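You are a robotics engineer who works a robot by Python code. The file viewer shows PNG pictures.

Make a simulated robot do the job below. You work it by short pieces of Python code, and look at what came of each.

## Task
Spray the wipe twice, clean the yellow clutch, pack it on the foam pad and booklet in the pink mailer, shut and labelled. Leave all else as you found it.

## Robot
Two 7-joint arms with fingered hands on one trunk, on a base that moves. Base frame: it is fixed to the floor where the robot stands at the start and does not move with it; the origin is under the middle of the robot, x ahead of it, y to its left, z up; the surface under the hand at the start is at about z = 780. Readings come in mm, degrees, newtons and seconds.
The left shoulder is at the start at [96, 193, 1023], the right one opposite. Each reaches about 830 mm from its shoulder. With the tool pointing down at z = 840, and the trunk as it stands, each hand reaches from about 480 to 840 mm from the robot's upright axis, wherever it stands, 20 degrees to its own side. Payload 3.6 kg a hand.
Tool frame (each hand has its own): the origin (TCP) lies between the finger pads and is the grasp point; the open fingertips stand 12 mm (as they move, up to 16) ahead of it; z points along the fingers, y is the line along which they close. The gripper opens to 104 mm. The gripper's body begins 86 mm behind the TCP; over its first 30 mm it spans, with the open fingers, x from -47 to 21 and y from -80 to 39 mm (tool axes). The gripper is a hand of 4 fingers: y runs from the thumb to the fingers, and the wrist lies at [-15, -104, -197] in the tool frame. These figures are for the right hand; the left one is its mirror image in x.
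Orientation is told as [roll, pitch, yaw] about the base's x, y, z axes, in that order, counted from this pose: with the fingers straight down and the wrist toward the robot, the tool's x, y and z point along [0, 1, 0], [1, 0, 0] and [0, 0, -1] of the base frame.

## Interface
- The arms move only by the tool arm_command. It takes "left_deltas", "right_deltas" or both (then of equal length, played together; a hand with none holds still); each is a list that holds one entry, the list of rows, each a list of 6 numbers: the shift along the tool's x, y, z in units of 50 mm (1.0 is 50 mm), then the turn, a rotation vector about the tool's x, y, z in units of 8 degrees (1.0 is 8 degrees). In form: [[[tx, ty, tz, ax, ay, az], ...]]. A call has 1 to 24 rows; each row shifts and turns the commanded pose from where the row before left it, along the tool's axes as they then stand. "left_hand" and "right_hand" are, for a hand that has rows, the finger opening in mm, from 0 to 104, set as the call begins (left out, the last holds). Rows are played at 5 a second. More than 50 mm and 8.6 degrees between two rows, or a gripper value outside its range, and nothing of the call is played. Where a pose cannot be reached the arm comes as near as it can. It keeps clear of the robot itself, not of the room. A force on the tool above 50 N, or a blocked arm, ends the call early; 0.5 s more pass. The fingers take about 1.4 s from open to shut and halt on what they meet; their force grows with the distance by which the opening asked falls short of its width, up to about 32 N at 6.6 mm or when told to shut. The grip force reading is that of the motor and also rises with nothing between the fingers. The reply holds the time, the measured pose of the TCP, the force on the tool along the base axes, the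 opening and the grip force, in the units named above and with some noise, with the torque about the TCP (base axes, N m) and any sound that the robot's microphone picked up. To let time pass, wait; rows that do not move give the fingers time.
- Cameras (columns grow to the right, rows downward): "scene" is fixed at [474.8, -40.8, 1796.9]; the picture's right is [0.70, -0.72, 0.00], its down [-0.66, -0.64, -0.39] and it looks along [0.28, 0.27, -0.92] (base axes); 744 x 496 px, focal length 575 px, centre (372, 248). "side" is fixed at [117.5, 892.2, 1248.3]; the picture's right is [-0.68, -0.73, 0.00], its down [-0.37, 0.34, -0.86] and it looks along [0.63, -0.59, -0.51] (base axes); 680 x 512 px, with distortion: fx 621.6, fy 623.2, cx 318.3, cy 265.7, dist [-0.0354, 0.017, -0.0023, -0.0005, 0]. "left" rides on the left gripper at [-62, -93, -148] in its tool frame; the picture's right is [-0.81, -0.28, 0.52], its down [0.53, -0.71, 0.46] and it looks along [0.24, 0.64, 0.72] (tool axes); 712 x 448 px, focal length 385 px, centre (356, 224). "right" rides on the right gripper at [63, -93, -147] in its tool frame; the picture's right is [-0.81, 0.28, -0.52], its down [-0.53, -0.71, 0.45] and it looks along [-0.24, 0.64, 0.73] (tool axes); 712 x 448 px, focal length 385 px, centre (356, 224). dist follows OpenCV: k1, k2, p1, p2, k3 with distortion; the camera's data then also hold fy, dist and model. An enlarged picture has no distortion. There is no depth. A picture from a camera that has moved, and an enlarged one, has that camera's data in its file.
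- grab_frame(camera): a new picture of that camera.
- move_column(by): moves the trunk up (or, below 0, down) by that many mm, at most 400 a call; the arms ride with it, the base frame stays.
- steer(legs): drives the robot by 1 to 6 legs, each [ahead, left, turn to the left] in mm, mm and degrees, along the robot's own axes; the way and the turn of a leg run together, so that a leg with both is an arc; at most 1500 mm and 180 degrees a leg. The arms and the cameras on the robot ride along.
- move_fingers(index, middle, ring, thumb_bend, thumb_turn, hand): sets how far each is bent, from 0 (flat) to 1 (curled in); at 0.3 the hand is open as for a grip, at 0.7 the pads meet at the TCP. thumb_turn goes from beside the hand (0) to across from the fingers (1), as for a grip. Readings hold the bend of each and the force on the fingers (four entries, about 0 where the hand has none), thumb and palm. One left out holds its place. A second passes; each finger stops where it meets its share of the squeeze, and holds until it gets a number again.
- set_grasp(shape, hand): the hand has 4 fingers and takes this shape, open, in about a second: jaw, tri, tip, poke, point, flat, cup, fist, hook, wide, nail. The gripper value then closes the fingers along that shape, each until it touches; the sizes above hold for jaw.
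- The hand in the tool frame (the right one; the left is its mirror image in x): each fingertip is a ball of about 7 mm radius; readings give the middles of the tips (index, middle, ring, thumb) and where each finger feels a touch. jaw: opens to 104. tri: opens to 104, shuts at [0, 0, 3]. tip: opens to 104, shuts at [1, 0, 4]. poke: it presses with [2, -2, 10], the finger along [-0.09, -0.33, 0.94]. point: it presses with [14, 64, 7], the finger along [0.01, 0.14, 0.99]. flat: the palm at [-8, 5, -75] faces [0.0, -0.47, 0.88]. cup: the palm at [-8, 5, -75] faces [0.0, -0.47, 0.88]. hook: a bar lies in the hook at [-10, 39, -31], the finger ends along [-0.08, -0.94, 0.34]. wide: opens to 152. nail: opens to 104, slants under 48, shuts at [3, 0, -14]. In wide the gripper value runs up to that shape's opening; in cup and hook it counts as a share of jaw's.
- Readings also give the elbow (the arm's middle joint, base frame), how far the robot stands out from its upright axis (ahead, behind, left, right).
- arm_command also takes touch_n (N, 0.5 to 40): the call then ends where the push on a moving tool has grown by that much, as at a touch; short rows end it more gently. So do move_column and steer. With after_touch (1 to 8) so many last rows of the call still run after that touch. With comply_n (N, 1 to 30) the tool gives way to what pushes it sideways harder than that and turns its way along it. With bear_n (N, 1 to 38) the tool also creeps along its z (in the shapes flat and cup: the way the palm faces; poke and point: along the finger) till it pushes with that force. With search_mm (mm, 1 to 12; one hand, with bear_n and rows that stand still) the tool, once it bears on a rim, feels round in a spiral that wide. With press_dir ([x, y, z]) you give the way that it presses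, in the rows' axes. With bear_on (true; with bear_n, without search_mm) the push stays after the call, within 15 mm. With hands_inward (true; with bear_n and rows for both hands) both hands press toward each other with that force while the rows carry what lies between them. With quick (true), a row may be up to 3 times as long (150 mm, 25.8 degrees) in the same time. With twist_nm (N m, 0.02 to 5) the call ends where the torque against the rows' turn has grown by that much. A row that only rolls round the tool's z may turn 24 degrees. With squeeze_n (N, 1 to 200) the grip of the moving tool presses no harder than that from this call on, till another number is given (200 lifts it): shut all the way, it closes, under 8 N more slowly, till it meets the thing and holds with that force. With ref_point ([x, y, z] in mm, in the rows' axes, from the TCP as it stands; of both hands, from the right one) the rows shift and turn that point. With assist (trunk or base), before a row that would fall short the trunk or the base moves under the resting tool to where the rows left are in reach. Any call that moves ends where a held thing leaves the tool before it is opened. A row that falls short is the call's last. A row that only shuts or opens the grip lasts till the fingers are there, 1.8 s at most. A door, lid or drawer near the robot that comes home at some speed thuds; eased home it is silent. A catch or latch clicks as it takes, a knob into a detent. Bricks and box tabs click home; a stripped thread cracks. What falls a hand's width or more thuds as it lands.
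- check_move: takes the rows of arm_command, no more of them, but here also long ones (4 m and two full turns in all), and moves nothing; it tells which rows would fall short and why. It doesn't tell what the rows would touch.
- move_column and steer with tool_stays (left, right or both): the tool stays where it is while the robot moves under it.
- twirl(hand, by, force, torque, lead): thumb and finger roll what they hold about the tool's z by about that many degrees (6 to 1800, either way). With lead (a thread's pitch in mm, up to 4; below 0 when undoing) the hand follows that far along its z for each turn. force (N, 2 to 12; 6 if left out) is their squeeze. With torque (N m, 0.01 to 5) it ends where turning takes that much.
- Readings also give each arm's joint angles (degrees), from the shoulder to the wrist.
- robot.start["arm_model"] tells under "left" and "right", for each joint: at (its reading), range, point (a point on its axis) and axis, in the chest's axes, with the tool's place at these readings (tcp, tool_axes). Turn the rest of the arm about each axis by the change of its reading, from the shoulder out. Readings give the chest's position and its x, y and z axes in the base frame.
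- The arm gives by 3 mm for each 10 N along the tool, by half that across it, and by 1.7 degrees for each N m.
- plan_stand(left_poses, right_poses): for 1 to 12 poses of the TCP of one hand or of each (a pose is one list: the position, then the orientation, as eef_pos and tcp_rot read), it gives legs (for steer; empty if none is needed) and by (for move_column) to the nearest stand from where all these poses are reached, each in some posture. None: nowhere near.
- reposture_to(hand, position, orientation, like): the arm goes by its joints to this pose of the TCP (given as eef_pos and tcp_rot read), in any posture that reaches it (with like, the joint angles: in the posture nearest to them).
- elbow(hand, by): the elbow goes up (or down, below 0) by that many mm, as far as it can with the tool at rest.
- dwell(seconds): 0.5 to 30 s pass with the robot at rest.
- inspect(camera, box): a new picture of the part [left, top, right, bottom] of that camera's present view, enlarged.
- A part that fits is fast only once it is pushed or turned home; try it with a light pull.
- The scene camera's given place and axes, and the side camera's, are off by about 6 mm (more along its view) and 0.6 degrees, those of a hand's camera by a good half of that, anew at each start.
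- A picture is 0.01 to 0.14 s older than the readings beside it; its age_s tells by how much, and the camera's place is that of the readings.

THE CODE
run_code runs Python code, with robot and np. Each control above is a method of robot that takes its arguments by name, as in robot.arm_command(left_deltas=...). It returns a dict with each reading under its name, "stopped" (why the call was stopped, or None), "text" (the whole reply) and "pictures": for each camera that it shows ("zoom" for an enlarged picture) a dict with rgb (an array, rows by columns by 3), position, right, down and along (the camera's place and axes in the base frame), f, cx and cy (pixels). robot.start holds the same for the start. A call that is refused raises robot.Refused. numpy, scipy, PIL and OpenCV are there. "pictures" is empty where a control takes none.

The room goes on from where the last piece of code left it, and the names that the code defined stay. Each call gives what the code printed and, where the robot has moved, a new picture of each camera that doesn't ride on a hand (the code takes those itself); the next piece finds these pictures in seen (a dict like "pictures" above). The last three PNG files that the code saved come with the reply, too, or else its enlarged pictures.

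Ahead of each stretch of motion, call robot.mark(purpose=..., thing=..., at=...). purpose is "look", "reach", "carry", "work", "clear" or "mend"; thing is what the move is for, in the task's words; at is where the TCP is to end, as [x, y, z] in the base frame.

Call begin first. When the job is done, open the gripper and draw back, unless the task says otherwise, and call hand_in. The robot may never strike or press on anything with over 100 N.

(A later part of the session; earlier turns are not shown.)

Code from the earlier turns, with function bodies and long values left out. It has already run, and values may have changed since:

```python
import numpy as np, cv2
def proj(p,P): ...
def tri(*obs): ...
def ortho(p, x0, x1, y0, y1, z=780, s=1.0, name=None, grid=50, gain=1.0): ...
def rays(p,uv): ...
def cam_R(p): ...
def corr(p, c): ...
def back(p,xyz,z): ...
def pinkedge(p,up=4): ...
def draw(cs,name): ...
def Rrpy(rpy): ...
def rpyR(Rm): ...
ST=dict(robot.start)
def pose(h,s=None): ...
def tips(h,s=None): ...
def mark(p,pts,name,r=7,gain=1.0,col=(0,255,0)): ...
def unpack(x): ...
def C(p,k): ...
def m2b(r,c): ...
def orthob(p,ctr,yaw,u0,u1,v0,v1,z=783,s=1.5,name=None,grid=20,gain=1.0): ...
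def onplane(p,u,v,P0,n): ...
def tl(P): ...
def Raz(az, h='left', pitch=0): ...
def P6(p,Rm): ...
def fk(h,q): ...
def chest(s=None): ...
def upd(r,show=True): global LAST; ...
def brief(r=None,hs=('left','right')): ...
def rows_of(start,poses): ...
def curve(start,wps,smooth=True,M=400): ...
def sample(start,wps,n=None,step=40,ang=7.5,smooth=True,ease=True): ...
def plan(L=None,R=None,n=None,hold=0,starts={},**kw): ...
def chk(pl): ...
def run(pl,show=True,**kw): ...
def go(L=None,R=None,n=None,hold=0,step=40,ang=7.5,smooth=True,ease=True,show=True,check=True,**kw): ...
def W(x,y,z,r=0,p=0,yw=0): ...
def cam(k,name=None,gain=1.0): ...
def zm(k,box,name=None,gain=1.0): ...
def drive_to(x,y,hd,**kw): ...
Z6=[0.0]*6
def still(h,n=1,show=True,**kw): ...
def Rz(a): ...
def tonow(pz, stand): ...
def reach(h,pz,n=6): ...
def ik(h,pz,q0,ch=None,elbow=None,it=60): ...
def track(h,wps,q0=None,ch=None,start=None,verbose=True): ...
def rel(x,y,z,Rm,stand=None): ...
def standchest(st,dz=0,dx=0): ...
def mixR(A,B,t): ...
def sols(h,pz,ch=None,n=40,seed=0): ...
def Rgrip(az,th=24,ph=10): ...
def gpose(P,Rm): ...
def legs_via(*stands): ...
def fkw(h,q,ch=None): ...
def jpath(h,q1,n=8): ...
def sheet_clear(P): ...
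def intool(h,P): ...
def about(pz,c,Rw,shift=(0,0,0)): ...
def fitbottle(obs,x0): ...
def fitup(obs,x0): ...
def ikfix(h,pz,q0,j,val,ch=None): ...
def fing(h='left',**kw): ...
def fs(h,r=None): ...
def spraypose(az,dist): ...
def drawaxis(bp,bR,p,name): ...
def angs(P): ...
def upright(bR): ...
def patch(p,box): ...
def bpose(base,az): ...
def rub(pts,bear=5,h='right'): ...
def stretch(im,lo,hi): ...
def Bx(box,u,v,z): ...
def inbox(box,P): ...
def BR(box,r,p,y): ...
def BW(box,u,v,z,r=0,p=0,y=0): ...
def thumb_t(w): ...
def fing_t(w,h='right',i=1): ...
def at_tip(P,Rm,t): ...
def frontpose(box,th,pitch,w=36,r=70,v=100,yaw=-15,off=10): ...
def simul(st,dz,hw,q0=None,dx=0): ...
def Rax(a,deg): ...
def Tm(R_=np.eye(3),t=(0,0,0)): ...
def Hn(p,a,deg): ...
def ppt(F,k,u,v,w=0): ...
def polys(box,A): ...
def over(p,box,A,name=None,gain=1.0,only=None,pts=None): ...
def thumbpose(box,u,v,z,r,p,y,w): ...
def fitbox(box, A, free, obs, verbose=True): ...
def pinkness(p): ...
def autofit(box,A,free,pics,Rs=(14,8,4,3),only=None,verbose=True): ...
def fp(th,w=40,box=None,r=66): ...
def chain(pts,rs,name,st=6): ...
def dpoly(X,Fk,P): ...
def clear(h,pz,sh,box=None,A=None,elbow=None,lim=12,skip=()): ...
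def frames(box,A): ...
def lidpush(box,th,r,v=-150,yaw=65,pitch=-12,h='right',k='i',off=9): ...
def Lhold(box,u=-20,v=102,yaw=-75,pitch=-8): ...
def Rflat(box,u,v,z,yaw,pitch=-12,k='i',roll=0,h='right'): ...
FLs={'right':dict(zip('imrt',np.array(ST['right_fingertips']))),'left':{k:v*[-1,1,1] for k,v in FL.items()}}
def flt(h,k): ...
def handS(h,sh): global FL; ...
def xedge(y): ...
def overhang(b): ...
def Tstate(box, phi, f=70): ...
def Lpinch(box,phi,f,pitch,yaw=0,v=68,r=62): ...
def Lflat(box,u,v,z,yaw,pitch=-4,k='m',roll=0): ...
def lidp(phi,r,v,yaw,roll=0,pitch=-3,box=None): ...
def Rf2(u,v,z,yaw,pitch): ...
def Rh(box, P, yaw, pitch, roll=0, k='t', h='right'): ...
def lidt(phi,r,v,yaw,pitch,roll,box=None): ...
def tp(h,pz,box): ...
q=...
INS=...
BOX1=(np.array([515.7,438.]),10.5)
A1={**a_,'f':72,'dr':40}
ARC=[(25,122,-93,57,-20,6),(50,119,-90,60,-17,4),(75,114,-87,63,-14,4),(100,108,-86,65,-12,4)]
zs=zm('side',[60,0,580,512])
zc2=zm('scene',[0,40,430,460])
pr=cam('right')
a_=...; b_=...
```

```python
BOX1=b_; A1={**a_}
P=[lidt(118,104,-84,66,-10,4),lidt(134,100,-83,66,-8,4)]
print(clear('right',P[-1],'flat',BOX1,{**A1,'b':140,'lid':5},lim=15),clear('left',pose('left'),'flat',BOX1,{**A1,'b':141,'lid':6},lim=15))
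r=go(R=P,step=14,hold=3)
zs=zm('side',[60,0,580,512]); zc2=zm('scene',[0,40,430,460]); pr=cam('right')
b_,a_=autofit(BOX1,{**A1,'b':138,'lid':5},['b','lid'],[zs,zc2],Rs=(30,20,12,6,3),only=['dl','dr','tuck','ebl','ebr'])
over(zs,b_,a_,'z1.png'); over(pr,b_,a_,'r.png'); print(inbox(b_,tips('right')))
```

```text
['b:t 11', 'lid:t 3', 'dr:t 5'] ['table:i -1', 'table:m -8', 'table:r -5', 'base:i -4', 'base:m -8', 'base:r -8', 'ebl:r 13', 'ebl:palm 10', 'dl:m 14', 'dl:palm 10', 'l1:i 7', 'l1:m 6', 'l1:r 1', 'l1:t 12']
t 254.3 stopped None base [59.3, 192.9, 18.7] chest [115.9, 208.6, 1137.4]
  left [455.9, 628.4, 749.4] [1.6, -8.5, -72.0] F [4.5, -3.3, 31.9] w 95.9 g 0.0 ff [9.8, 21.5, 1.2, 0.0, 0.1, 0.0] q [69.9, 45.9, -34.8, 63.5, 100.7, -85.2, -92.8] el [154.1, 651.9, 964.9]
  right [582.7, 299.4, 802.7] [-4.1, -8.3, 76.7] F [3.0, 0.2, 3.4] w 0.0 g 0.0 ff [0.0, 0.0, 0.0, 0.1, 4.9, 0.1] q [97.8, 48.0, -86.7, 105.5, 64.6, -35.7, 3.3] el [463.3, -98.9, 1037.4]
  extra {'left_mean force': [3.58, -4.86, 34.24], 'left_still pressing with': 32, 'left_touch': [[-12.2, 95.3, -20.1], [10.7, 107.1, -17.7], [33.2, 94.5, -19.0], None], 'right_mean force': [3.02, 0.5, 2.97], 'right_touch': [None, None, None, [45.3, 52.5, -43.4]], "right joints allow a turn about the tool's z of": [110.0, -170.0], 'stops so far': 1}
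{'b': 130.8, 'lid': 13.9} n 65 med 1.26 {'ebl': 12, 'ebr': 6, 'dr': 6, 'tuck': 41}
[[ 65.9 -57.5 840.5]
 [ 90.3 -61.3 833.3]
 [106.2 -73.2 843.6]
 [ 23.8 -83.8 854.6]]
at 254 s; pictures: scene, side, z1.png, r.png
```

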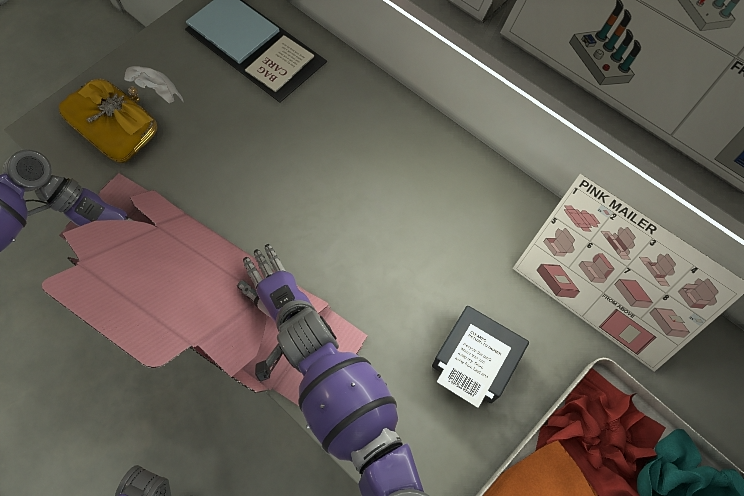

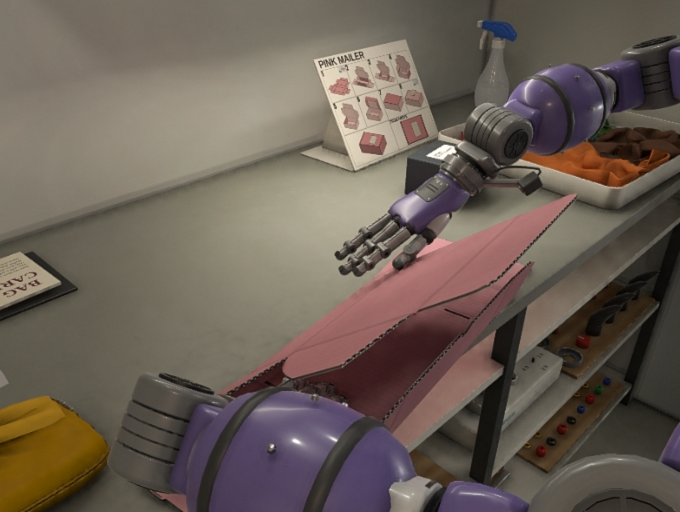

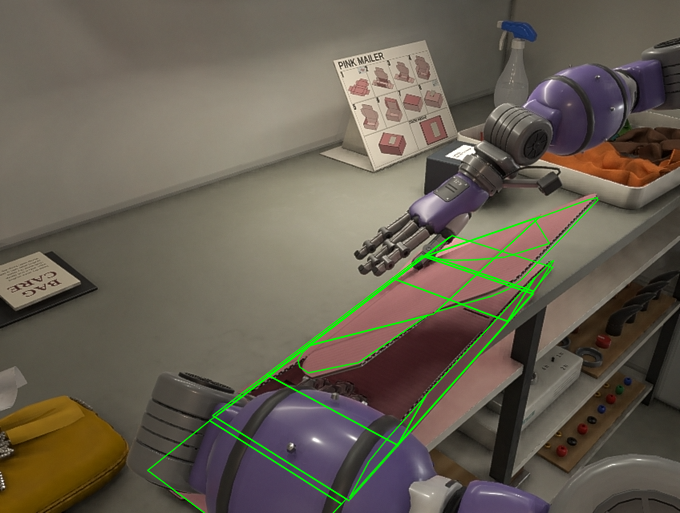

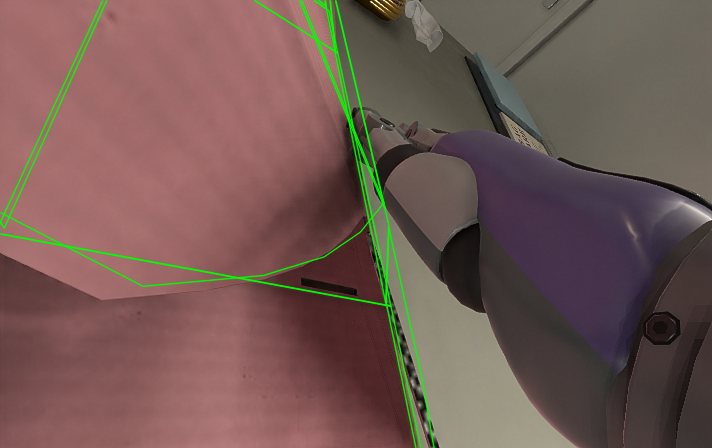

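```python
r=go(R=[lidt(138,97,-83,66,-8,4)],n=2,hold=2,show=False); print(r['right_mean force'],r['right_finger forces'],inbox(BOX1,tips('right'))[3])
P=[lidt(118,103,-84,66,-10,4),lidt(98,108,-86,65,-12,4),lidt(78,110,-88,65,-13,4),lidt(62,110,-88,65,-14,4)]
r=go(R=P,step=12,hold=3)
zs=zm('side',[60,0,580,512]); zc2=zm('scene',[0,40,430,460]); pr=cam('right')
b_,a_=autofit(BOX1,{**A1,'b':70,'lid':0},['b','lid'],[zs,zc2],Rs=(40,30,20,12,6,3),only=['dl','dr','tuck','ebl','ebr'])
over(zs,b_,a_,'z1.png'); over(pr,b_,a_,'r.png'); print(inbox(b_,tips('right')))
```

```text
[5.6, 0.01, 7.23] [0.0, 0.0, 0.0, 0.0, 9.6, 0.0] [ 20.5 -86.7 850.2]
t 259.5 stopped None base [59.3, 192.8, 18.7] chest [114.4, 209.5, 1138.5]
  left [453.6, 628.8, 749.6] [1.4, -8.4, -72.0] F [3.1, -2.6, 33.2] w 95.9 g 0.0 ff [10.6, 21.0, 1.2, 0.0, 0.1, 0.0] q [70.0, 45.8, -34.9, 63.1, 100.6, -85.4, -92.9] el [157.7, 652.4, 965.7]
  right [699.3, 322.6, 817.3] [-4.9, -13.0, 77.3] F [0.2, -1.1, 0.6] w 0.0 g 0.1 ff [0.0, 0.0, 0.1, 0.0, 0.1, 0.1] q [99.9, 36.4, -81.1, 74.0, 96.8, -34.8, -35.0] el [487.4, -38.1, 1035.6]
  extra {'left_mean force': [2.7, -2.93, 32.81], 'left_still pressing with': 32, 'left_touch': [[-12.1, 96.6, -21.5], [10.8, 107.2, -18.5], [33.1, 98.1, -19.1], None], 'right_mean force': [0.28, 0.23, -0.01], "right joints allow a turn about the tool's z of": [0.0, -50.0], 'stops so far': 1}
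{'b': 72.4, 'lid': 1.7} n 127 med 0.77 {'dr': 19, 'dl': 28, 'ebr': 14, 'ebl': 14, 'tuck': 52}
[[182.2 -58.4 862.3]
 [206.9 -59.4 856.4]
 [222.5 -74.1 866.1]
 [136.5 -86.7 871. ]]
at 259 s; pictures: scene, side, z1.png, r.png
```

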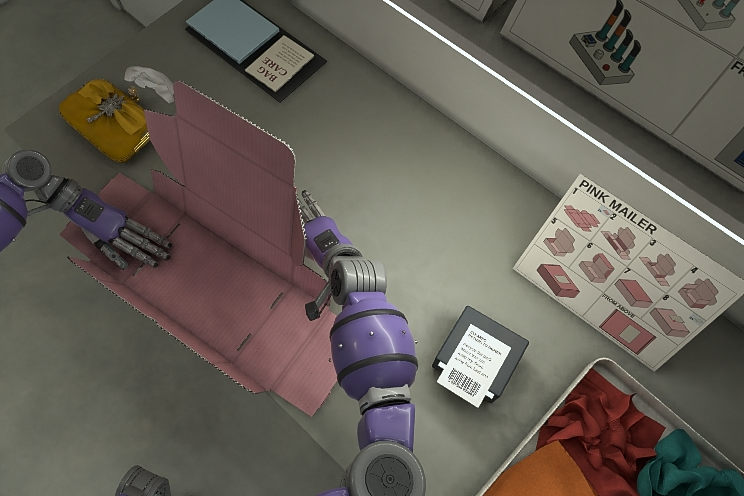

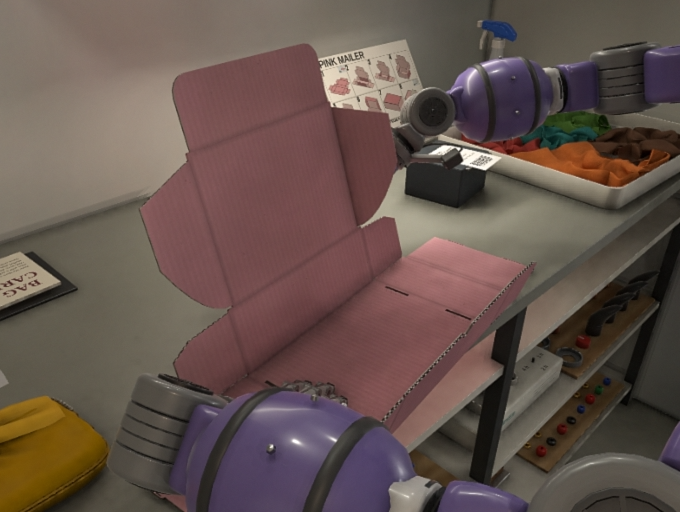

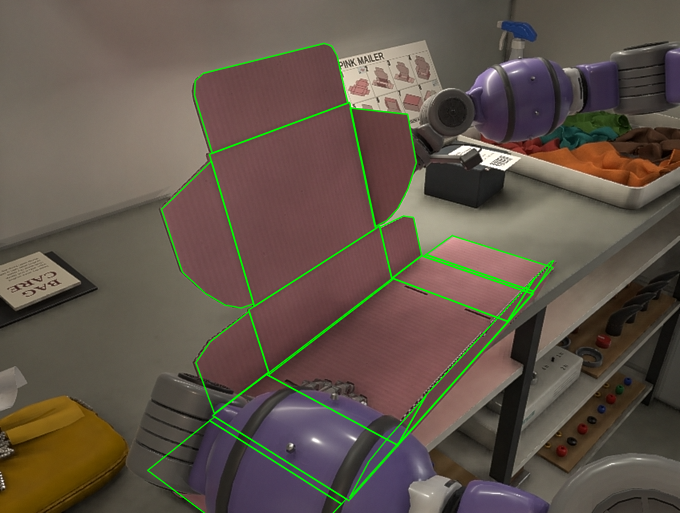

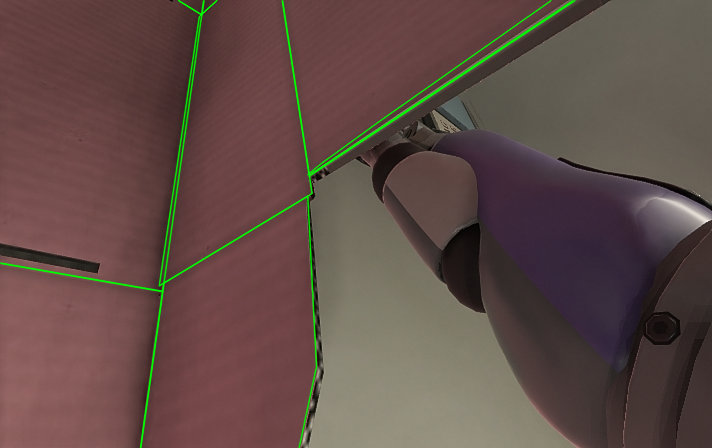

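```python
BOX1=(np.array([515.7,436.6]),10.4); A1={**a_,'f':72,'dr':40}
piv=Bx(BOX1,0,102,0)
S0=Rh(BOX1,(107,-100,801),82,-15,10)
Pq=[Rh(BOX1,(128,-95,830),76,-15,8),S0]+[about(S0,piv,Rz(-a)) for a in(5,10.2)]
def rotbox(box,c,a): p=Rz(a)@(np.r_[box[0],0]-c)+c; return (p[:2],box[1]+a)
q=np.array(ST['right_joint angles'])
for pz,a in zip(Pq,(0,0,4,9)):
    q,e,_,pts=ik('right',pz,q); print(np.round(q),round(e,1),tp('right',pz,BOX1),clear('right',pz,'flat',rotbox(BOX1,piv,-a),{**A1,'b':72+a},pts[3],lim=12))
BT=rotbox(BOX1,piv,-9); print(BT,overhang(BT))
def earpose(box,A,key,al,wall,yaw,pitch,roll=0,d=60,r=28,h='right',k='m'):
    A={**A,key:al,key[1]:wall}; F=frames(box,A); s=-1 if key[2]=='r' else 1; su=-1 if key[1]=='f' else 1
    P=ppt(F,key,su*(89+r),s*(130+d),-10.5); n=-F[key][:3,2]
    sg=1 if h=='right' else -1; Rm=Rz(box[1]+yaw)@Rax([-sg,0,0],roll)@Rrpy([0,pitch,0]); pz=at_tip(P,Rm,flt(h,k))
    X,N=handS(h,'flat'); sel=np.isin(N,['i','m','r'])
    for _ in range(60):
        Y=X[sel].copy(); Y[:,:3]=Y[:,:3]@Rm.T+pz[0]; L_=(Y[:,:3]-F[key][:3,3])@F[key][:3,:3]
        ins=(abs(L_[:,1])<214)&(abs(L_[:,1])>130)&(abs(L_[:,0])<170)
        pen=(L_[ins,2]+Y[ins,3]+3).max()
        if abs(pen)<0.2: break
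        pz=(pz[0]+n*pen*0.7,Rm)
    return pz,A
for key,seq in(('ebr',[(0,72,82,66),(30,80,78,62),(60,78,72,58),(90,72,68,55),(115,68,64,56),(135,65,62,58)]),('efr',[(0,72,55,50),(30,80,62,56),(60,78,72,60),(90,72,84,62),(115,68,92,68),(135,65,95,72)])):
    A={**A1,'ebr':73} if key=='efr' else A1
    for al,wall,yaw,d in seq:
        pz,A2=earpose(BT,A,key,al,wall,yaw,-5,d=d); q,e,_,pts=ik('right',pz,q); print(key,al,np.round(q),round(e,1),tp('right',pz,BT),clear('right',pz,'flat',BT,A2,pts[3],lim=8))
```

```text
[ 92.  31. -73.  61. 110. -41. -67.] 0.0 [[169, -60, 822], [192, -58, 818], [210, -69, 829], [128, -95, 830]] ['b:t 5', 'ebr:t 0']
[ 89.  30. -71.  58. 113. -43. -78.] 0.0 [[144, -61, 794], [168, -57, 791], [186, -66, 802], [107, -100, 801]] ['table:i 6', 'table:m 4', 'b:t -2', 'ebr:t -5', 'ebr:palm -7', 'ebr:wrist 3']
[ 88.  38. -75.  72. 108. -34. -65.] 0.0 [[129, -73, 794], [153, -71, 791], [171, -81, 802], [89, -109, 801]] ['table:i 6', 'table:m 4', 'b:t -3', 'ebr:t -7', 'ebr:palm -8', 'ebr:wrist 3']
[ 89.  44. -81.  84.  97. -25. -48.] 0.0 [[113, -84, 794], [137, -84, 791], [154, -96, 802], [70, -116, 801]] ['table:i 6', 'table:m 4', 'b:t -1', 'ebr:t -5', 'ebr:palm -4', 'ebr:wrist 5']
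(array([499.8, 435. ]), 1.4000000000000004) [39, 42, 42, 37]
ebr 0 [ 90.  63. -80.  93. 109. -42. -52.] 0.0 [[109, -199, 805], [132, -196, 797], [152, -204, 805], [74, -236, 825]] ['ebr:i -2']
ebr 30 [ 91.  71. -84. 109.  97. -35. -35.] 0.0 [[65, -200, 818], [88, -198, 810], [107, -207, 819], [27, -233, 838]] ['ebr:i -0']
ebr 60 [ 91.  72. -87. 122.  72. -32.  -4.] 0.0 [[33, -177, 825], [56, -177, 817], [75, -189, 826], [-7, -207, 845]] ['ebr:i -0']
ebr 90 [ 90.  67. -85. 127.  54. -38.  18.] 0.0 [[23, -139, 833], [45, -141, 825], [63, -153, 834], [-20, -166, 853]] ['ebr:i -0', 'ebr:m 2']
ebr 115 [ 89.  61. -83. 128.  45. -45.  30.] 0.0 [[27, -111, 836], [49, -114, 828], [66, -128, 836], [-18, -134, 855]] ['ebr:i 7', 'ebr:m 0', 'ebr:r 7']
ebr 135 [ 89.  57. -82. 126.  42. -48.  34.] 0.0 [[36, -91, 835], [58, -95, 827], [74, -110, 835], [-10, -113, 854]] ['ebr:m 0', 'ebr:r 2']
efr 0 [ 57.  72. -91. 144. -11. -62.  61.] 110.8 [[-143, -173, 808], [-122, -180, 800], [-107, -196, 809], [-191, -189, 828]] ['efr:r -0']
efr 30 [ 69.  79. -87. 144.  11. -45.  50.] 66.4 [[-103, -183, 819], [-81, -187, 811], [-64, -201, 820], [-148, -205, 839]] ['efr:r -0']
efr 60 [ 81.  77. -87. 142.  40. -36.  24.] 0.0 [[-71, -167, 826], [-49, -168, 819], [-30, -179, 827], [-112, -197, 846]] ['efr:m 0', 'efr:r -0']
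efr 90 [ 92.  71. -89. 132.  67. -35.  -3.] 0.0 [[-61, -143, 835], [-39, -139, 827], [-18, -146, 836], [-95, -181, 855]] ['efr:i 4', 'efr:m 0', 'efr:r 7']
efr 115 [ 97.  64. -90. 126.  80. -38. -17.] 0.0 [[-60, -117, 840], [-39, -110, 832], [-17, -114, 840], [-88, -159, 860]] ['efr:i -0', 'efr:m 1']
efr 135 [ 97.  60. -90. 124.  81. -39. -18.] 0.0 [[-67, -97, 840], [-46, -89, 833], [-24, -92, 841], [-93, -141, 860]] ['efr:i -0', 'efr:m 5']
at 259 s; pictures: none, as the robot has not moved
```

```python
S0=Rh(BOX1,(111,-102,802),87,-14,10)
Pq=[Rh(BOX1,(132,-95,832),79,-14,8),S0]+[about(S0,piv,Rz(-a)) for a in(5,10.8)]
robot.mark(purpose='mend',thing='pink mailer',at=[float(x) for x in Pq[-1][0]])
r=go(R=Pq,step=12,ang=5,hold=2)
zs=zm('side',[60,0,580,512]); zc2=zm('scene',[0,40,430,470]); pr=cam('right')
b_,a_=autofit(BT,{**A1,'b':80},['x','y','yaw'],[zs,zc2],Rs=(25,15,8,4),only=['l3','r3','l1','r1'])
b_,a_=autofit(b_,{**A1,'b':82},['b','lid'],[zs,zc2],Rs=(40,30,20,12,6,3),only=['dl','dr','tuck','ebl'])
over(zc2,b_,a_,'z1.png'); over(pr,b_,a_,'r.png'); print(overhang(b_),inbox(b_,tips('right')),inbox(b_,tips('left')))
```

```text
t 262.8 stopped None base [59.3, 192.8, 18.7] chest [114.6, 209.4, 1138.2]
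  left [453.6, 626.7, 749.8] [1.6, -8.6, -72.7] F [1.1, -4.8, 34.1] w 95.9 g 0.0 ff [12.7, 19.1, 2.2, 0.0, 0.0, 0.0] q [70.2, 45.7, -35.0, 63.1, 100.7, -85.9, -93.3] el [158.3, 650.5, 965.2]
  right [656.5, 284.2, 750.5] [-10.0, -13.7, 88.3] F [3.1, 0.9, -1.2] w 0.0 g 0.0 ff [0.1, 0.1, 0.1, 0.1, 3.5, 0.0] q [88.1, 42.5, -77.3, 80.0, 102.0, -31.2, -56.6] el [457.0, -76.6, 997.2]
  extra {'left_mean force': [1.35, -4.31, 33.49], 'left_still pressing with': 32, 'left_touch': [[-11.5, 95.2, -20.5], [9.8, 107.3, -18.4], [33.0, 95.9, -18.2], None], 'right_mean force': [3.52, 1.35, -0.25], 'right_touch': [None, None, None, [48.0, 55.8, -49.9]], "right joints allow a turn about the tool's z of": [10.0, -130.0], 'stops so far': 1}
{'x': 505.1, 'y': 433.2, 'yaw': 5.9} n 52 med 0.7 {'r1': 3, 'r3': 34, 'l3': 15}
{'b': 102.0, 'lid': -28.1} n 13 med 0.54 {'dl': 1, 'ebl': 9, 'dr': 2, 'tuck': 1}
[57, 47, 26, 8] [[ 131.4  -74.3  795.3]
 [ 155.9  -69.2  791.5]
 [ 173.7  -79.6  802.8]
 [  94.2 -112.3  802.4]] [[-26.2 106.1 787.3]
 [ -1.6  97.9 787.6]
 [ 18.3 113.4 788.9]
 [-62.4 140.9 804.5]]
at 263 s; pictures: scene, side, z1.png, r.png
```

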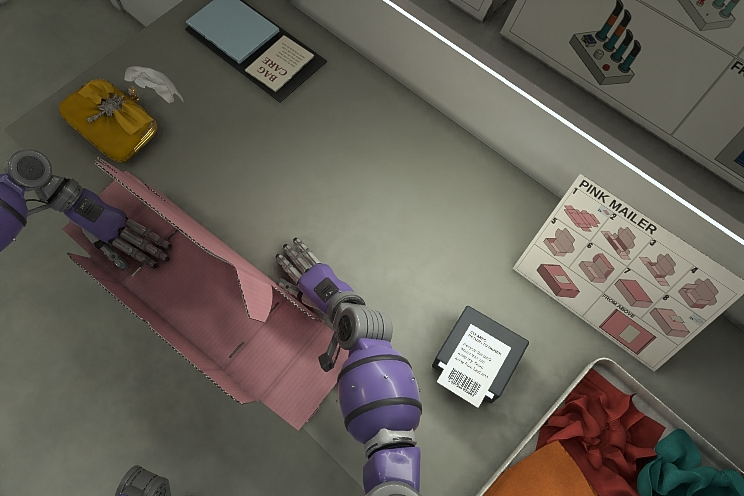

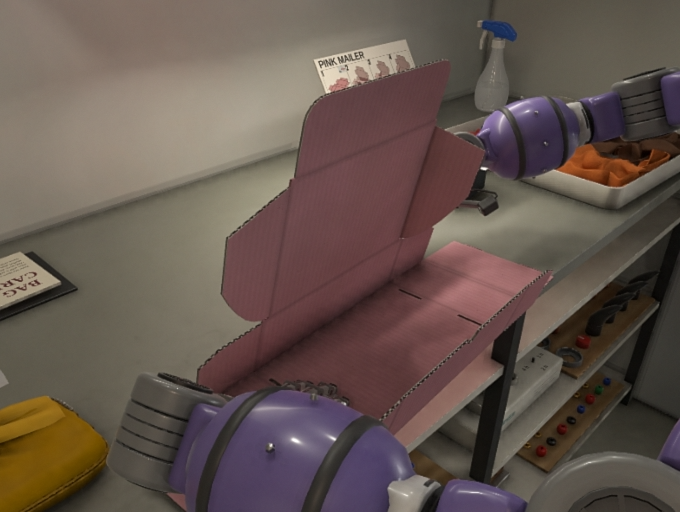

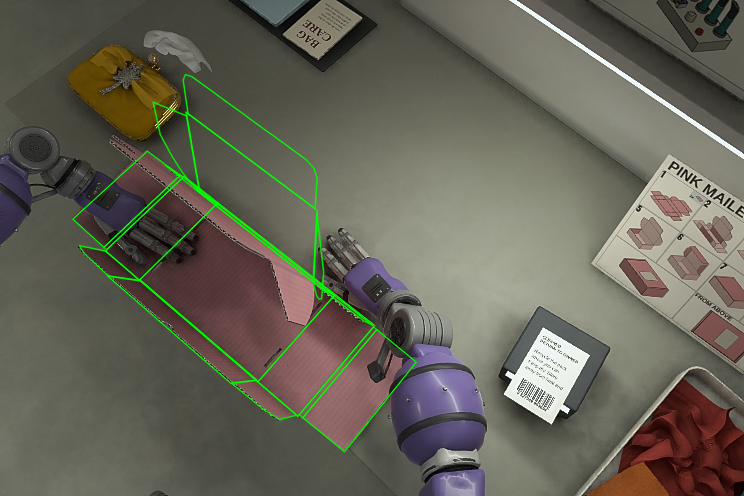

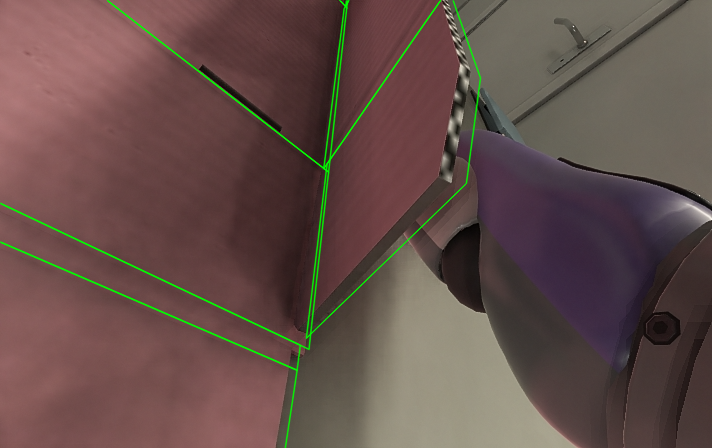

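```python
r=go(R=[about(pose('right'),piv,Rz(-4.7))],n=3,hold=2)
zs=zm('side',[60,0,580,512]); zc2=zm('scene',[0,40,430,480])
b_,a_=autofit(BT,{**A1,'b':102,'lid':3},['x','y','yaw'],[zs,zc2],Rs=(25,15,8,4),only=['l3','r3','l1','r1'])
b_,a_=autofit(b_,a_,['b','lid'],[zs,zc2],Rs=(20,12,6,3),only=['dl','dr','tuck','ebl'])
over(zc2,b_,a_,'z1.png'); print(overhang(b_),inbox(b_,tips('right')),inbox(b_,tips('left')))
```

```text
t 264.3 stopped None base [59.3, 192.8, 18.7] chest [114.4, 209.5, 1138.3]
  left [453.0, 626.2, 748.0] [1.5, -8.6, -73.2] F [-0.9, -2.5, 32.7] w 0.0 g 0.1 ff [14.2, 17.6, 2.1, 0.0, 0.0, 0.1] q [70.2, 45.7, -35.0, 62.8, 100.7, -86.3, -93.9] el [158.3, 650.5, 965.2]
  right [634.6, 272.9, 750.9] [-9.8, -13.6, 83.9] F [4.4, 0.3, 0.2] w 0.0 g 0.0 ff [0.1, 0.0, 0.0, 0.1, 4.2, 0.0] q [90.1, 47.7, -84.0, 89.5, 91.1, -23.8, -39.7] el [449.9, -102.4, 1011.9]
  extra {'left_mean force': [-1.04, -3.26, 34.14], 'left_still pressing with': 32, 'left_touch': [[-12.0, 94.4, -20.5], [9.7, 107.1, -17.2], [33.3, 96.9, -18.8], None], 'right_mean force': [4.74, 0.18, 0.4], 'right_touch': [None, None, None, [46.0, 52.5, -43.1]], "right joints allow a turn about the tool's z of": [0.0, -150.0], 'stops so far': 1}
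{'x': 496.6, 'y': 432.0, 'yaw': 2.2} n 62 med 0.68 {'r1': 7, 'r3': 36, 'l1': 5, 'l3': 14}
{'b': 108.5, 'lid': 1.4} n 78 med 0.53 {'dl': 21, 'ebl': 16, 'dr': 10, 'tuck': 31}
[46, 48, 43, 36] [[ 129.   -74.7  795.6]
 [ 153.6  -69.9  791.7]
 [ 171.4  -80.4  803. ]
 [  91.4 -112.2  802.8]] [[-25.9 104.6 785.6]
 [ -0.9  97.7 785.8]
 [ 18.9 114.3 787.3]
 [-63.9 137.3 802.8]]
at 264 s; pictures: scene, side, z1.png
```

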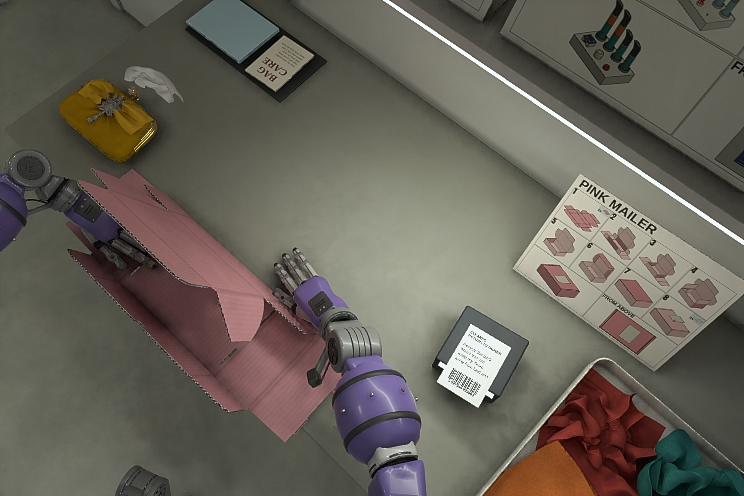

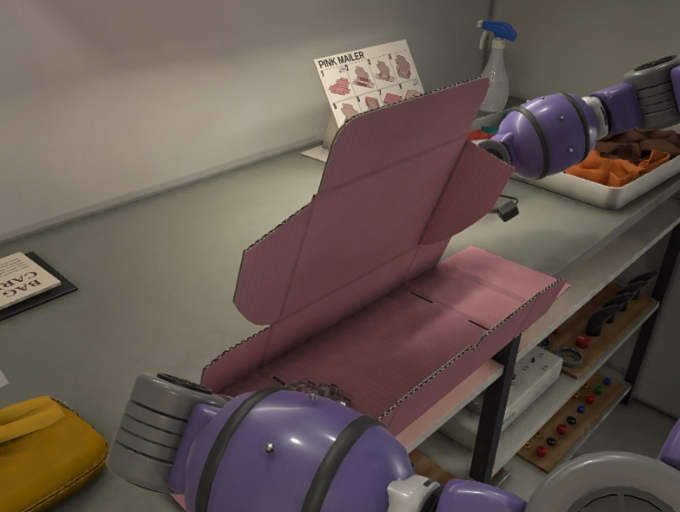

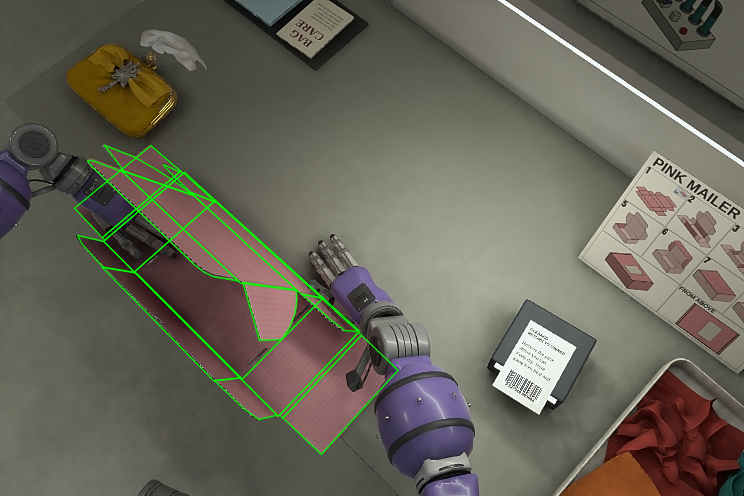

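```python
BOX1=b_; A1={**a_,'b':72,'lid':1.5,'f':72}
p0,R0=pose('right'); du=Rz(BOX1[1])[:,0]
rel_=[(p0+du*x,R0) for x in np.linspace(2.5,22,8)]
st,_=earpose(BOX1,A1,'ebr',0,72,82,-5,d=66); st=(st[0]+du*5,st[1])
W2=[Rh(BOX1,(121,-165,808),85,-12,8),Rh(BOX1,(114,-232,820),83,-8,3),Rh(BOX1,(92,-242,825),82,-6,1),st]
S=rel_+sample(rel_[-1],W2,step=22)
q=np.array(ST['right_joint angles'])
for s in S[7:]:
    q,e,_,pts=ik('right',s,q); print(round(e,1),tp('right',s,BOX1),clear('right',s,'flat',BOX1,A1,pts[3],lim=8))
def runS(L=None,R=None,hold=0,show=True,**kw):
    pl={h+'_deltas':[rows_of(pose(h),S_)+[Z6]*hold] for h,S_ in(('left',L),('right',R)) if S_ is not None}
    t=robot.check_move(**pl)['text']
    if not t.startswith('every row is in reach'): raise Exception('not moved: '+t)
    return run(pl,show,**kw)
print(len(S))
```

```text
0.0 [[152, -74, 795], [175, -71, 792], [193, -80, 803], [113, -111, 803]] ['table:i 7', 'table:m 5', 'b:t 3', 'ebr:t -3', 'ebr:palm -4']
0.0 [[154, -86, 795], [178, -82, 792], [196, -91, 803], [116, -123, 804]] ['table:i 8', 'table:m 5', 'ebr:t 1', 'ebr:palm 4']
0.0 [[157, -106, 796], [180, -102, 793], [199, -110, 804], [121, -145, 806]] ['table:m 5', 'ebr:t 7']
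0.0 [[156, -127, 798], [179, -122, 794], [199, -130, 804], [121, -167, 808]] ['table:m 6']
0.0 [[156, -148, 799], [179, -143, 795], [199, -151, 805], [121, -187, 811]] ['table:m 7']
0.0 [[155, -168, 801], [178, -164, 796], [197, -171, 806], [119, -207, 814]] []
0.0 [[151, -188, 803], [174, -184, 797], [194, -191, 807], [116, -226, 818]] []
0.0 [[140, -202, 806], [163, -198, 799], [183, -206, 808], [105, -239, 823]] []
0.0 [[122, -204, 806], [144, -200, 798], [164, -208, 807], [86, -240, 825]] []
0.0 [[114, -199, 805], [137, -196, 797], [157, -204, 805], [79, -236, 825]] ['ebr:i 3']
17
at 264 s; pictures: none, as the robot has not moved
```

```python
robot.mark(purpose='reach',thing='pink mailer right back ear',at=[float(x) for x in st[0]])
r=runS(R=S,hold=1,show=False); print(r['stopped'],r['right_wrist_force'],r['right_finger forces'])
zs=zm('side',[60,0,580,512]); zc2=zm('scene',[0,40,430,480]); pr=cam('right')
b_,a_=autofit(BOX1,A1,['x','y','yaw'],[zs,zc2],Rs=(8,4),only=['l3','r3','l1','r1'])
b_,a_=autofit(b_,a_,['b','lid'],[zs,zc2],Rs=(30,20,12,6,3),only=['dl','dr','tuck','ebl'])
over(zs,b_,a_,'z1.png'); over(pr,b_,a_,'r.png'); print(overhang(b_),inbox(b_,tips('right')))
```

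```text
None [-0.5, 0.2, 0.0] [0.2, 0.1, 0.1, 0.0, 0.0, 0.1]
{'x': 495.6, 'y': 431.9, 'yaw': 2.0} n 62 med 0.76 {'r1': 5, 'r3': 42, 'l3': 15}
{'b': 61.2, 'lid': 2.0} n 112 med 0.87 {'dl': 29, 'ebl': 15, 'dr': 20, 'tuck': 48}
[46, 48, 45, 38] [[ 114.8 -201.4  803.2]
 [ 138.6 -195.3  795.9]
 [ 158.6 -203.8  805.1]
 [  81.6 -237.9  822.8]]
at 268 s; pictures: scene, side, z1.png, r.png
```

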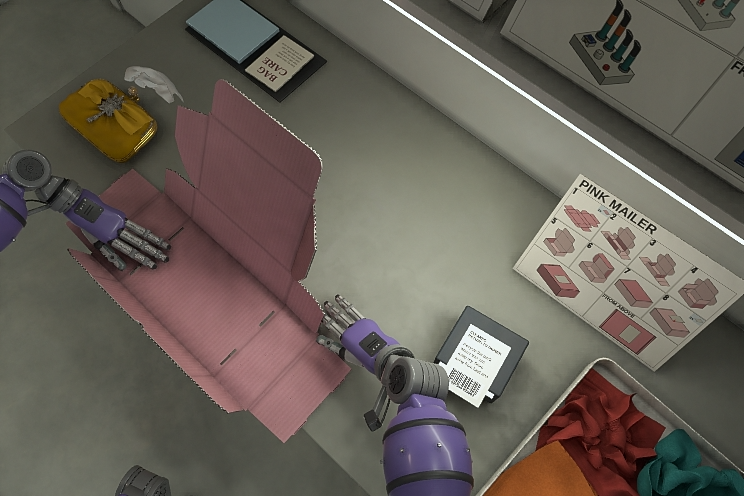

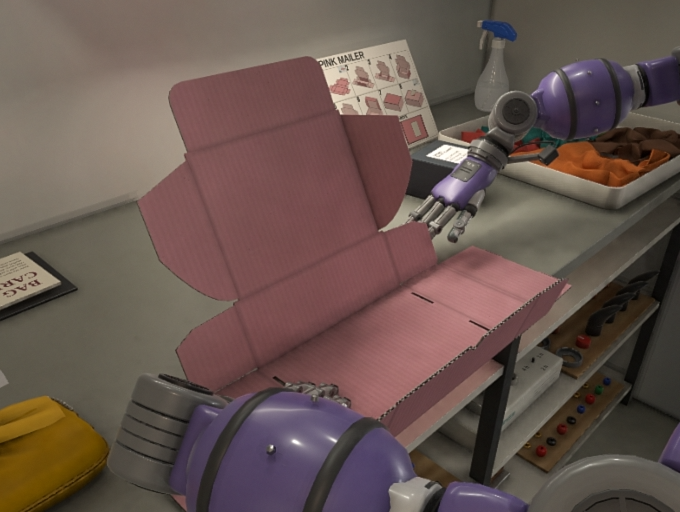

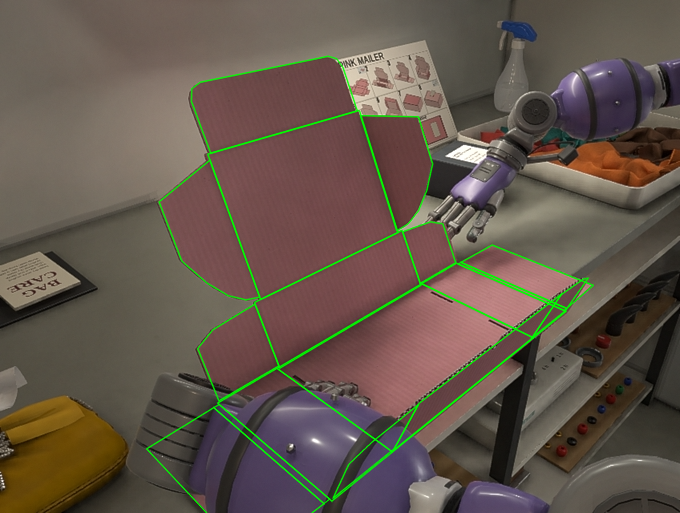

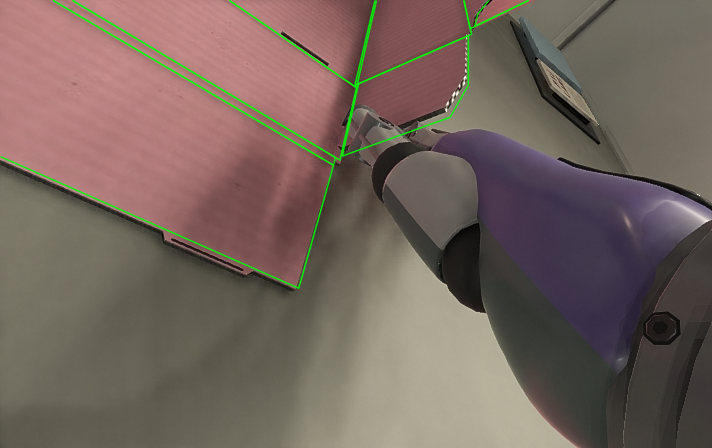

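```python
def simear(th0,a0,mu,grav,thset=74.,split=0.5):
    # corner points of the ear's top contour (r,d), outer face; wall angle th, ear angle al
    G=np.array([(81,0),(78.5,30),(76,60),(70.5,72),(65,84),(34,84),(3,84)],float)
    def P(th,al):
        t,a=np.radians([th,al]); r,d=G[:,0],G[:,1]; n=d*np.sin(a)-1.5*np.cos(a); w=130+d*np.cos(a)+1.5*np.sin(a)
        return np.c_[89+r*np.cos(t)-n*np.sin(t),w,r*np.sin(t)+n*np.cos(t)]
    th,al=th0,90.; N=5000; anchor={}; log=[]; amax=90
    for i in range(N):
        g=180*i/N; c2=np.radians(g*split); c3=np.radians(g)
        A=np.array([133,0.]); B=np.array([133,83.]); Cc=B+7*np.array([-np.sin(c2),np.cos(c2)]); D=Cc+81*np.array([-np.sin(c3),np.cos(c3)])
        X=P(th,al); J1=(P(th+.01,al)-X)/.01; J2=(P(th,al+.01)-X)/.01; Q=np.zeros(2)
        for j in range(len(G)):
            for k,(S,E) in enumerate(((A,B),(B,Cc),(Cc,D))):
                L_=np.linalg.norm(E-S); e=(E-S)/L_; n=np.array([-e[1],e[0]]); q=X[j,1:]-S; s=q@e; pen=1.5-q@n
                if abs(X[j,0])<87 and 0<s<L_ and 0<pen<3:
                    Fn=8*pen; loc=np.array([X[j,0],s]); an=anchor.get((j,k),loc); Ft=8*(an-loc); m=np.linalg.norm(Ft)
                    if m>mu*Fn: Ft*=mu*Fn/m
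                    anchor[(j,k)]=loc+Ft/8; F=np.r_[Ft[0],Fn*n+Ft[1]*e]; Q+=[F@J1[j],F@J2[j]]
                else: anchor.pop((j,k),None)
        Q*=57.3/1000; Mt=Q[0]-0.004*(th-thset)-grav*np.cos(np.radians(th))-(0.3*(th-92) if th>92 else 0); Ma=Q[1]-0.0012*(al-a0)
        Mt=np.sign(Mt)*max(abs(Mt)-0.02,0); Ma=np.sign(Ma)*max(abs(Ma)-0.006,0)
        th+=np.clip(Mt*0.5,-.1,.1); al+=np.clip(Ma*0.6,-.1,.1); amax=max(amax,al)
        if i%500==499: log.append((round(g),round(th),round(al)))
    return round(amax),log[2::2]+log[-1:]
for mu in(0.4,0.6):
    for th0,grav in((61,.115),(70,.115),(78,0),(70,0)):
        for a0 in(50,72): print(mu,th0,grav,a0,simear(th0,a0,mu,grav))
```

```text
0.4 61 0.115 50 (119, [(54, 62, 101), (90, 71, 117), (126, 83, 97), (162, 83, 94), (180, 84, 93)])
0.4 61 0.115 72 (122, [(54, 61, 101), (90, 70, 119), (126, 90, 105), (162, 83, 94), (180, 84, 93)])
0.4 70 0.115 50 (102, [(54, 71, 96), (90, 75, 102), (126, 80, 94), (162, 83, 94), (180, 84, 93)])
0.4 70 0.115 72 (104, [(54, 70, 97), (90, 74, 103), (126, 81, 94), (162, 82, 94), (180, 84, 93)])
0.4 78 0 50 (94, [(54, 78, 92), (90, 78, 94), (126, 80, 94), (162, 83, 94), (180, 84, 93)])
0.4 78 0 72 (94, [(54, 78, 92), (90, 78, 94), (126, 80, 94), (162, 83, 94), (180, 84, 93)])
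0.4 70 0 50 (101, [(54, 71, 96), (90, 76, 101), (126, 80, 94), (162, 83, 94), (180, 84, 93)])
0.4 70 0 72 (102, [(54, 71, 96), (90, 76, 102), (126, 81, 94), (162, 83, 94), (180, 84, 93)])
0.6 61 0.115 50 (110, [(54, 62, 100), (90, 69, 110), (126, 69, 90), (162, 69, 90), (180, 69, 90)])
0.6 61 0.115 72 (111, [(54, 62, 101), (90, 69, 111), (126, 69, 94), (162, 69, 90), (180, 69, 90)])
0.6 70 0.115 50 (98, [(54, 71, 96), (90, 72, 98), (126, 79, 95), (162, 82, 94), (180, 82, 93)])
0.6 70 0.115 72 (100, [(54, 70, 96), (90, 73, 100), (126, 80, 95), (162, 82, 94), (180, 82, 93)])
0.6 78 0 50 (94, [(54, 78, 92), (90, 79, 93), (126, 80, 94), (162, 82, 94), (180, 82, 93)])
0.6 78 0 72 (94, [(54, 78, 92), (90, 78, 94), (126, 79, 94), (162, 82, 94), (180, 82, 93)])
0.6 70 0 50 (98, [(54, 71, 96), (90, 73, 98), (126, 79, 95), (162, 82, 94), (180, 82, 93)])
0.6 70 0 72 (99, [(54, 71, 96), (90, 73, 99), (126, 80, 95), (162, 82, 94), (180, 82, 93)])
at 268 s; pictures: none, as the robot has not moved
```

```python
BOX1=b_; A1={**a_,'f':69}
seq=[(10,70,81,66,28),(35,80,77,62,31),(62,82,72,58,33),(90,81,68,55,34),(115,80,64,56,34),(140,79,62,58,32)]
EB=[]; q=np.array(ST['right_joint angles'])
for al,wall,yaw,d,rr in seq:
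    pz,A2=earpose(BOX1,A1,'ebr',al,wall,yaw,-5,d=d,r=rr); EB.append(pz); q,e,_,pts=ik('right',pz,q); print(al,round(e,1),tp('right',pz,BOX1),clear('right',pz,'flat',BOX1,A2,pts[3],lim=10))
robot.mark(purpose='work',thing='pink mailer right back ear',at=[float(x) for x in EB[-1][0]])
r=go(R=EB,step=17,hold=2)
zs=zm('side',[200,60,560,400]); pr=cam('right'); zc2=zm('scene',[150,200,400,450])
b_,a_=autofit(BOX1,{**A1,'b':72,'ebr':138},['b'],[zs,pr],Rs=(40,30,20,12,6,3),only=['dl','dr','tuck','ebl'])
over(zs,b_,a_,'z1.png'); over(pr,b_,a_,'r.png');over(zc2,b_,a_,'z2.png');
```

```text
10 0.0 [[96, -204, 808], [119, -201, 800], [139, -209, 809], [61, -239, 828]] ['ebr:i -0']
35 0.0 [[59, -198, 822], [81, -196, 814], [101, -206, 823], [21, -231, 842]] ['ebr:i -0']
62 0.0 [[30, -175, 828], [52, -175, 820], [71, -187, 828], [-11, -204, 847]] ['ebr:i -0']
90 0.0 [[17, -139, 831], [40, -141, 824], [58, -153, 832], [-25, -166, 851]] ['ebr:i -0', 'ebr:m 2']
115 0.0 [[19, -111, 832], [41, -114, 824], [58, -128, 833], [-26, -134, 852]] ['ebr:i 6', 'ebr:m 0', 'ebr:r 6']
140 0.0 [[28, -88, 829], [50, -93, 822], [67, -107, 830], [-17, -110, 849]] ['ebr:m 2', 'ebr:r -0']
t 272.1 stopped None base [59.3, 192.8, 18.7] chest [115.4, 209.5, 1135.7]
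  left [452.6, 626.1, 747.9] [1.6, -8.5, -73.3] F [-1.9, -4.2, 33.9] w 95.8 g 0.0 ff [11.3, 19.1, 3.1, 0.0, 0.1, 0.0] q [70.1, 45.9, -34.9, 63.4, 100.8, -86.1, -93.6] el [157.8, 655.8, 961.5]
  right [493.1, 255.5, 797.5] [0.5, -5.1, 63.9] F [-1.1, -1.6, -0.9] w 0.0 g 0.0 ff [0.0, 0.5, 0.0, 0.0, 0.0, 0.0] q [83.3, 56.5, -77.2, 128.0, 41.2, -49.9, 33.0] el [422.1, -147.0, 1009.9]
  extra {'left_mean force': [-2.27, -3.36, 33.29], 'left_still pressing with': 32, 'left_touch': [[-12.2, 94.5, -19.7], [11.6, 107.0, -18.6], [31.8, 97.1, -19.6], None], 'right_mean force': [-0.55, -0.57, 0.17], 'right_touch': [None, [-13.6, 114.7, -22.9], None, None], "right joints allow a turn about the tool's z of": [120.0, -210.0], 'stops so far': 1}
{'b': 66.2} n 4 med 0.52 {'ebl': 1, 'dr': 2, 'tuck': 1}
at 272 s; pictures: scene, side, z1.png, r.png, z2.png
```

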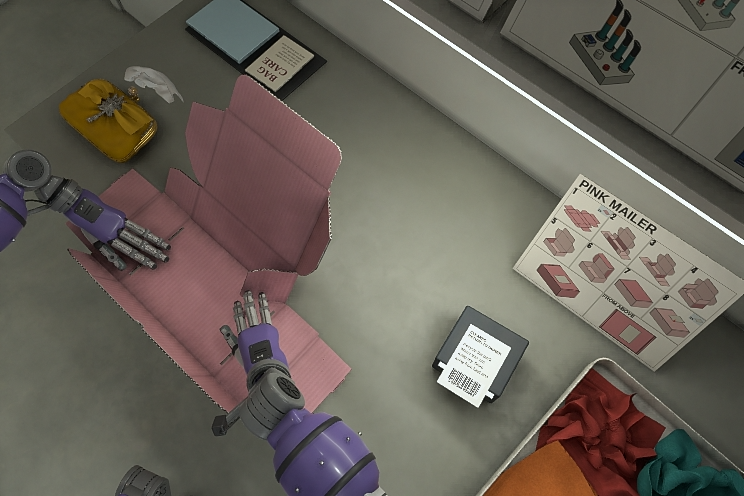

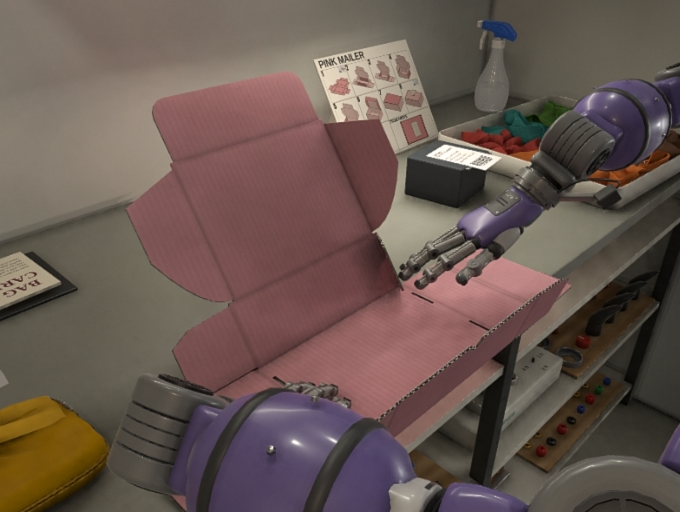

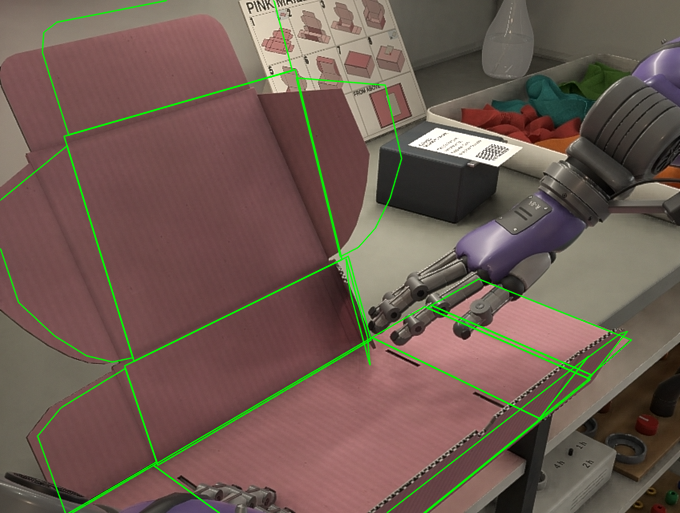

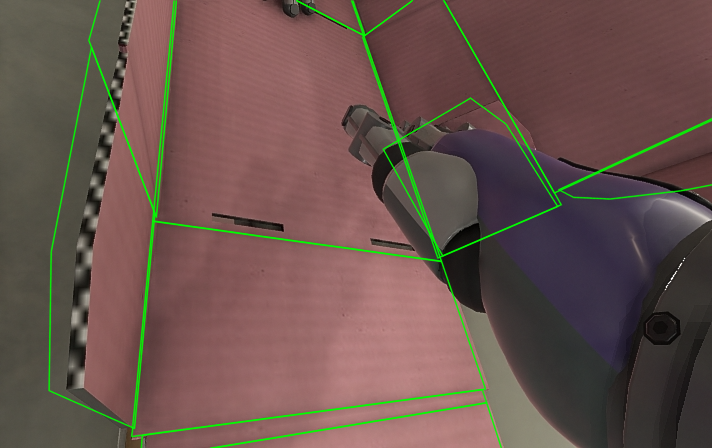

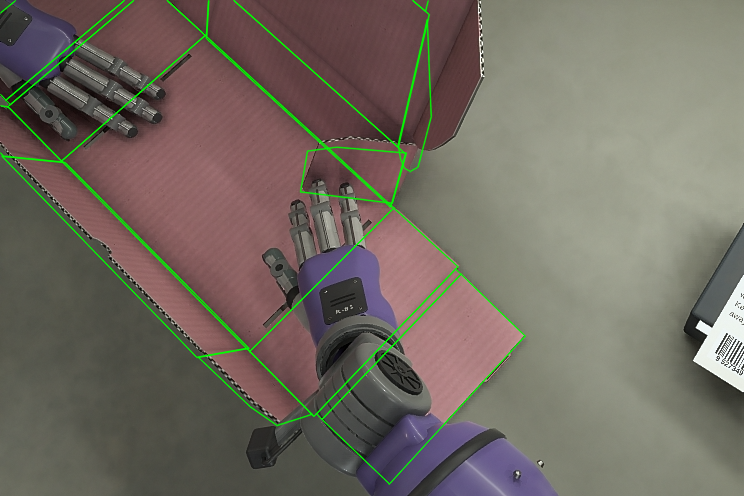

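```python
b_,a_=autofit(BOX1,{**A1,'b':55,'ebr':135},['b','lid'],[zs,cam('side')],Rs=(20,12,6,3),only=['dl','dr','tuck','ebl'])
_,a_=fitbox(BOX1,a_,['ebr','f'],[(zc2,'ebr',(154,-214,-1.5),319,143),(zc2,'ebr',(165,-190,-1.5),347,139),(zc2,'ebr',(92,-214,-3),302,179),(pr,'efr',(-154,-214,-1.5),76,388),(pr,'f',((-172,-130,-1.5),(-172,130,-1.5)),121,80)])
A1=a_
RET=[]
for al,wall,yaw,d,rr in[(115,62,64,58,24),(90,66,68,58,26),(68,68,72,60,28)]:
    pz,A2=earpose(BOX1,A1,'ebr',al,wall,yaw,-5,d=d,r=rr); RET.append(pz)
RET.append(Rflat(BOX1,25,-222,832,68,-5,k='m'))
r=go(R=RET,step=16,hold=1,show=False); print(r['stopped'],r['right_finger forces'])
zs=zm('side',[100,30,560,400]); pr=cam('right','r.png'); zc2=zm('scene',[150,200,400,450],'z2.png')
b_,a_=autofit(BOX1,{**A1,'b':56},['b','lid'],[zs],Rs=(30,20,12,6,3),only=['dl','dr','tuck','ebl']); over(zs,b_,{**a_,'ebr':72},'z1.png');
```

```text
{'b': 50.8, 'lid': 5.5} n 108 med 1.02 {'dl': 22, 'ebl': 16, 'dr': 26, 'tuck': 44}
{'ebr': 133.8, 'f': 75.7} res [ 4.9 -5.2  7.2 -4.6  1.5  7.7  1.3 -0.1 -0.8]
None [0.1, 0.1, 0.1, 0.1, 0.0, 0.1]
{'b': 50.3, 'lid': 3.6} n 62 med 0.6 {'dl': 15, 'ebl': 8, 'dr': 13, 'tuck': 26}
at 275 s; pictures: scene, side, r.png, z2.png, z1.png
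```

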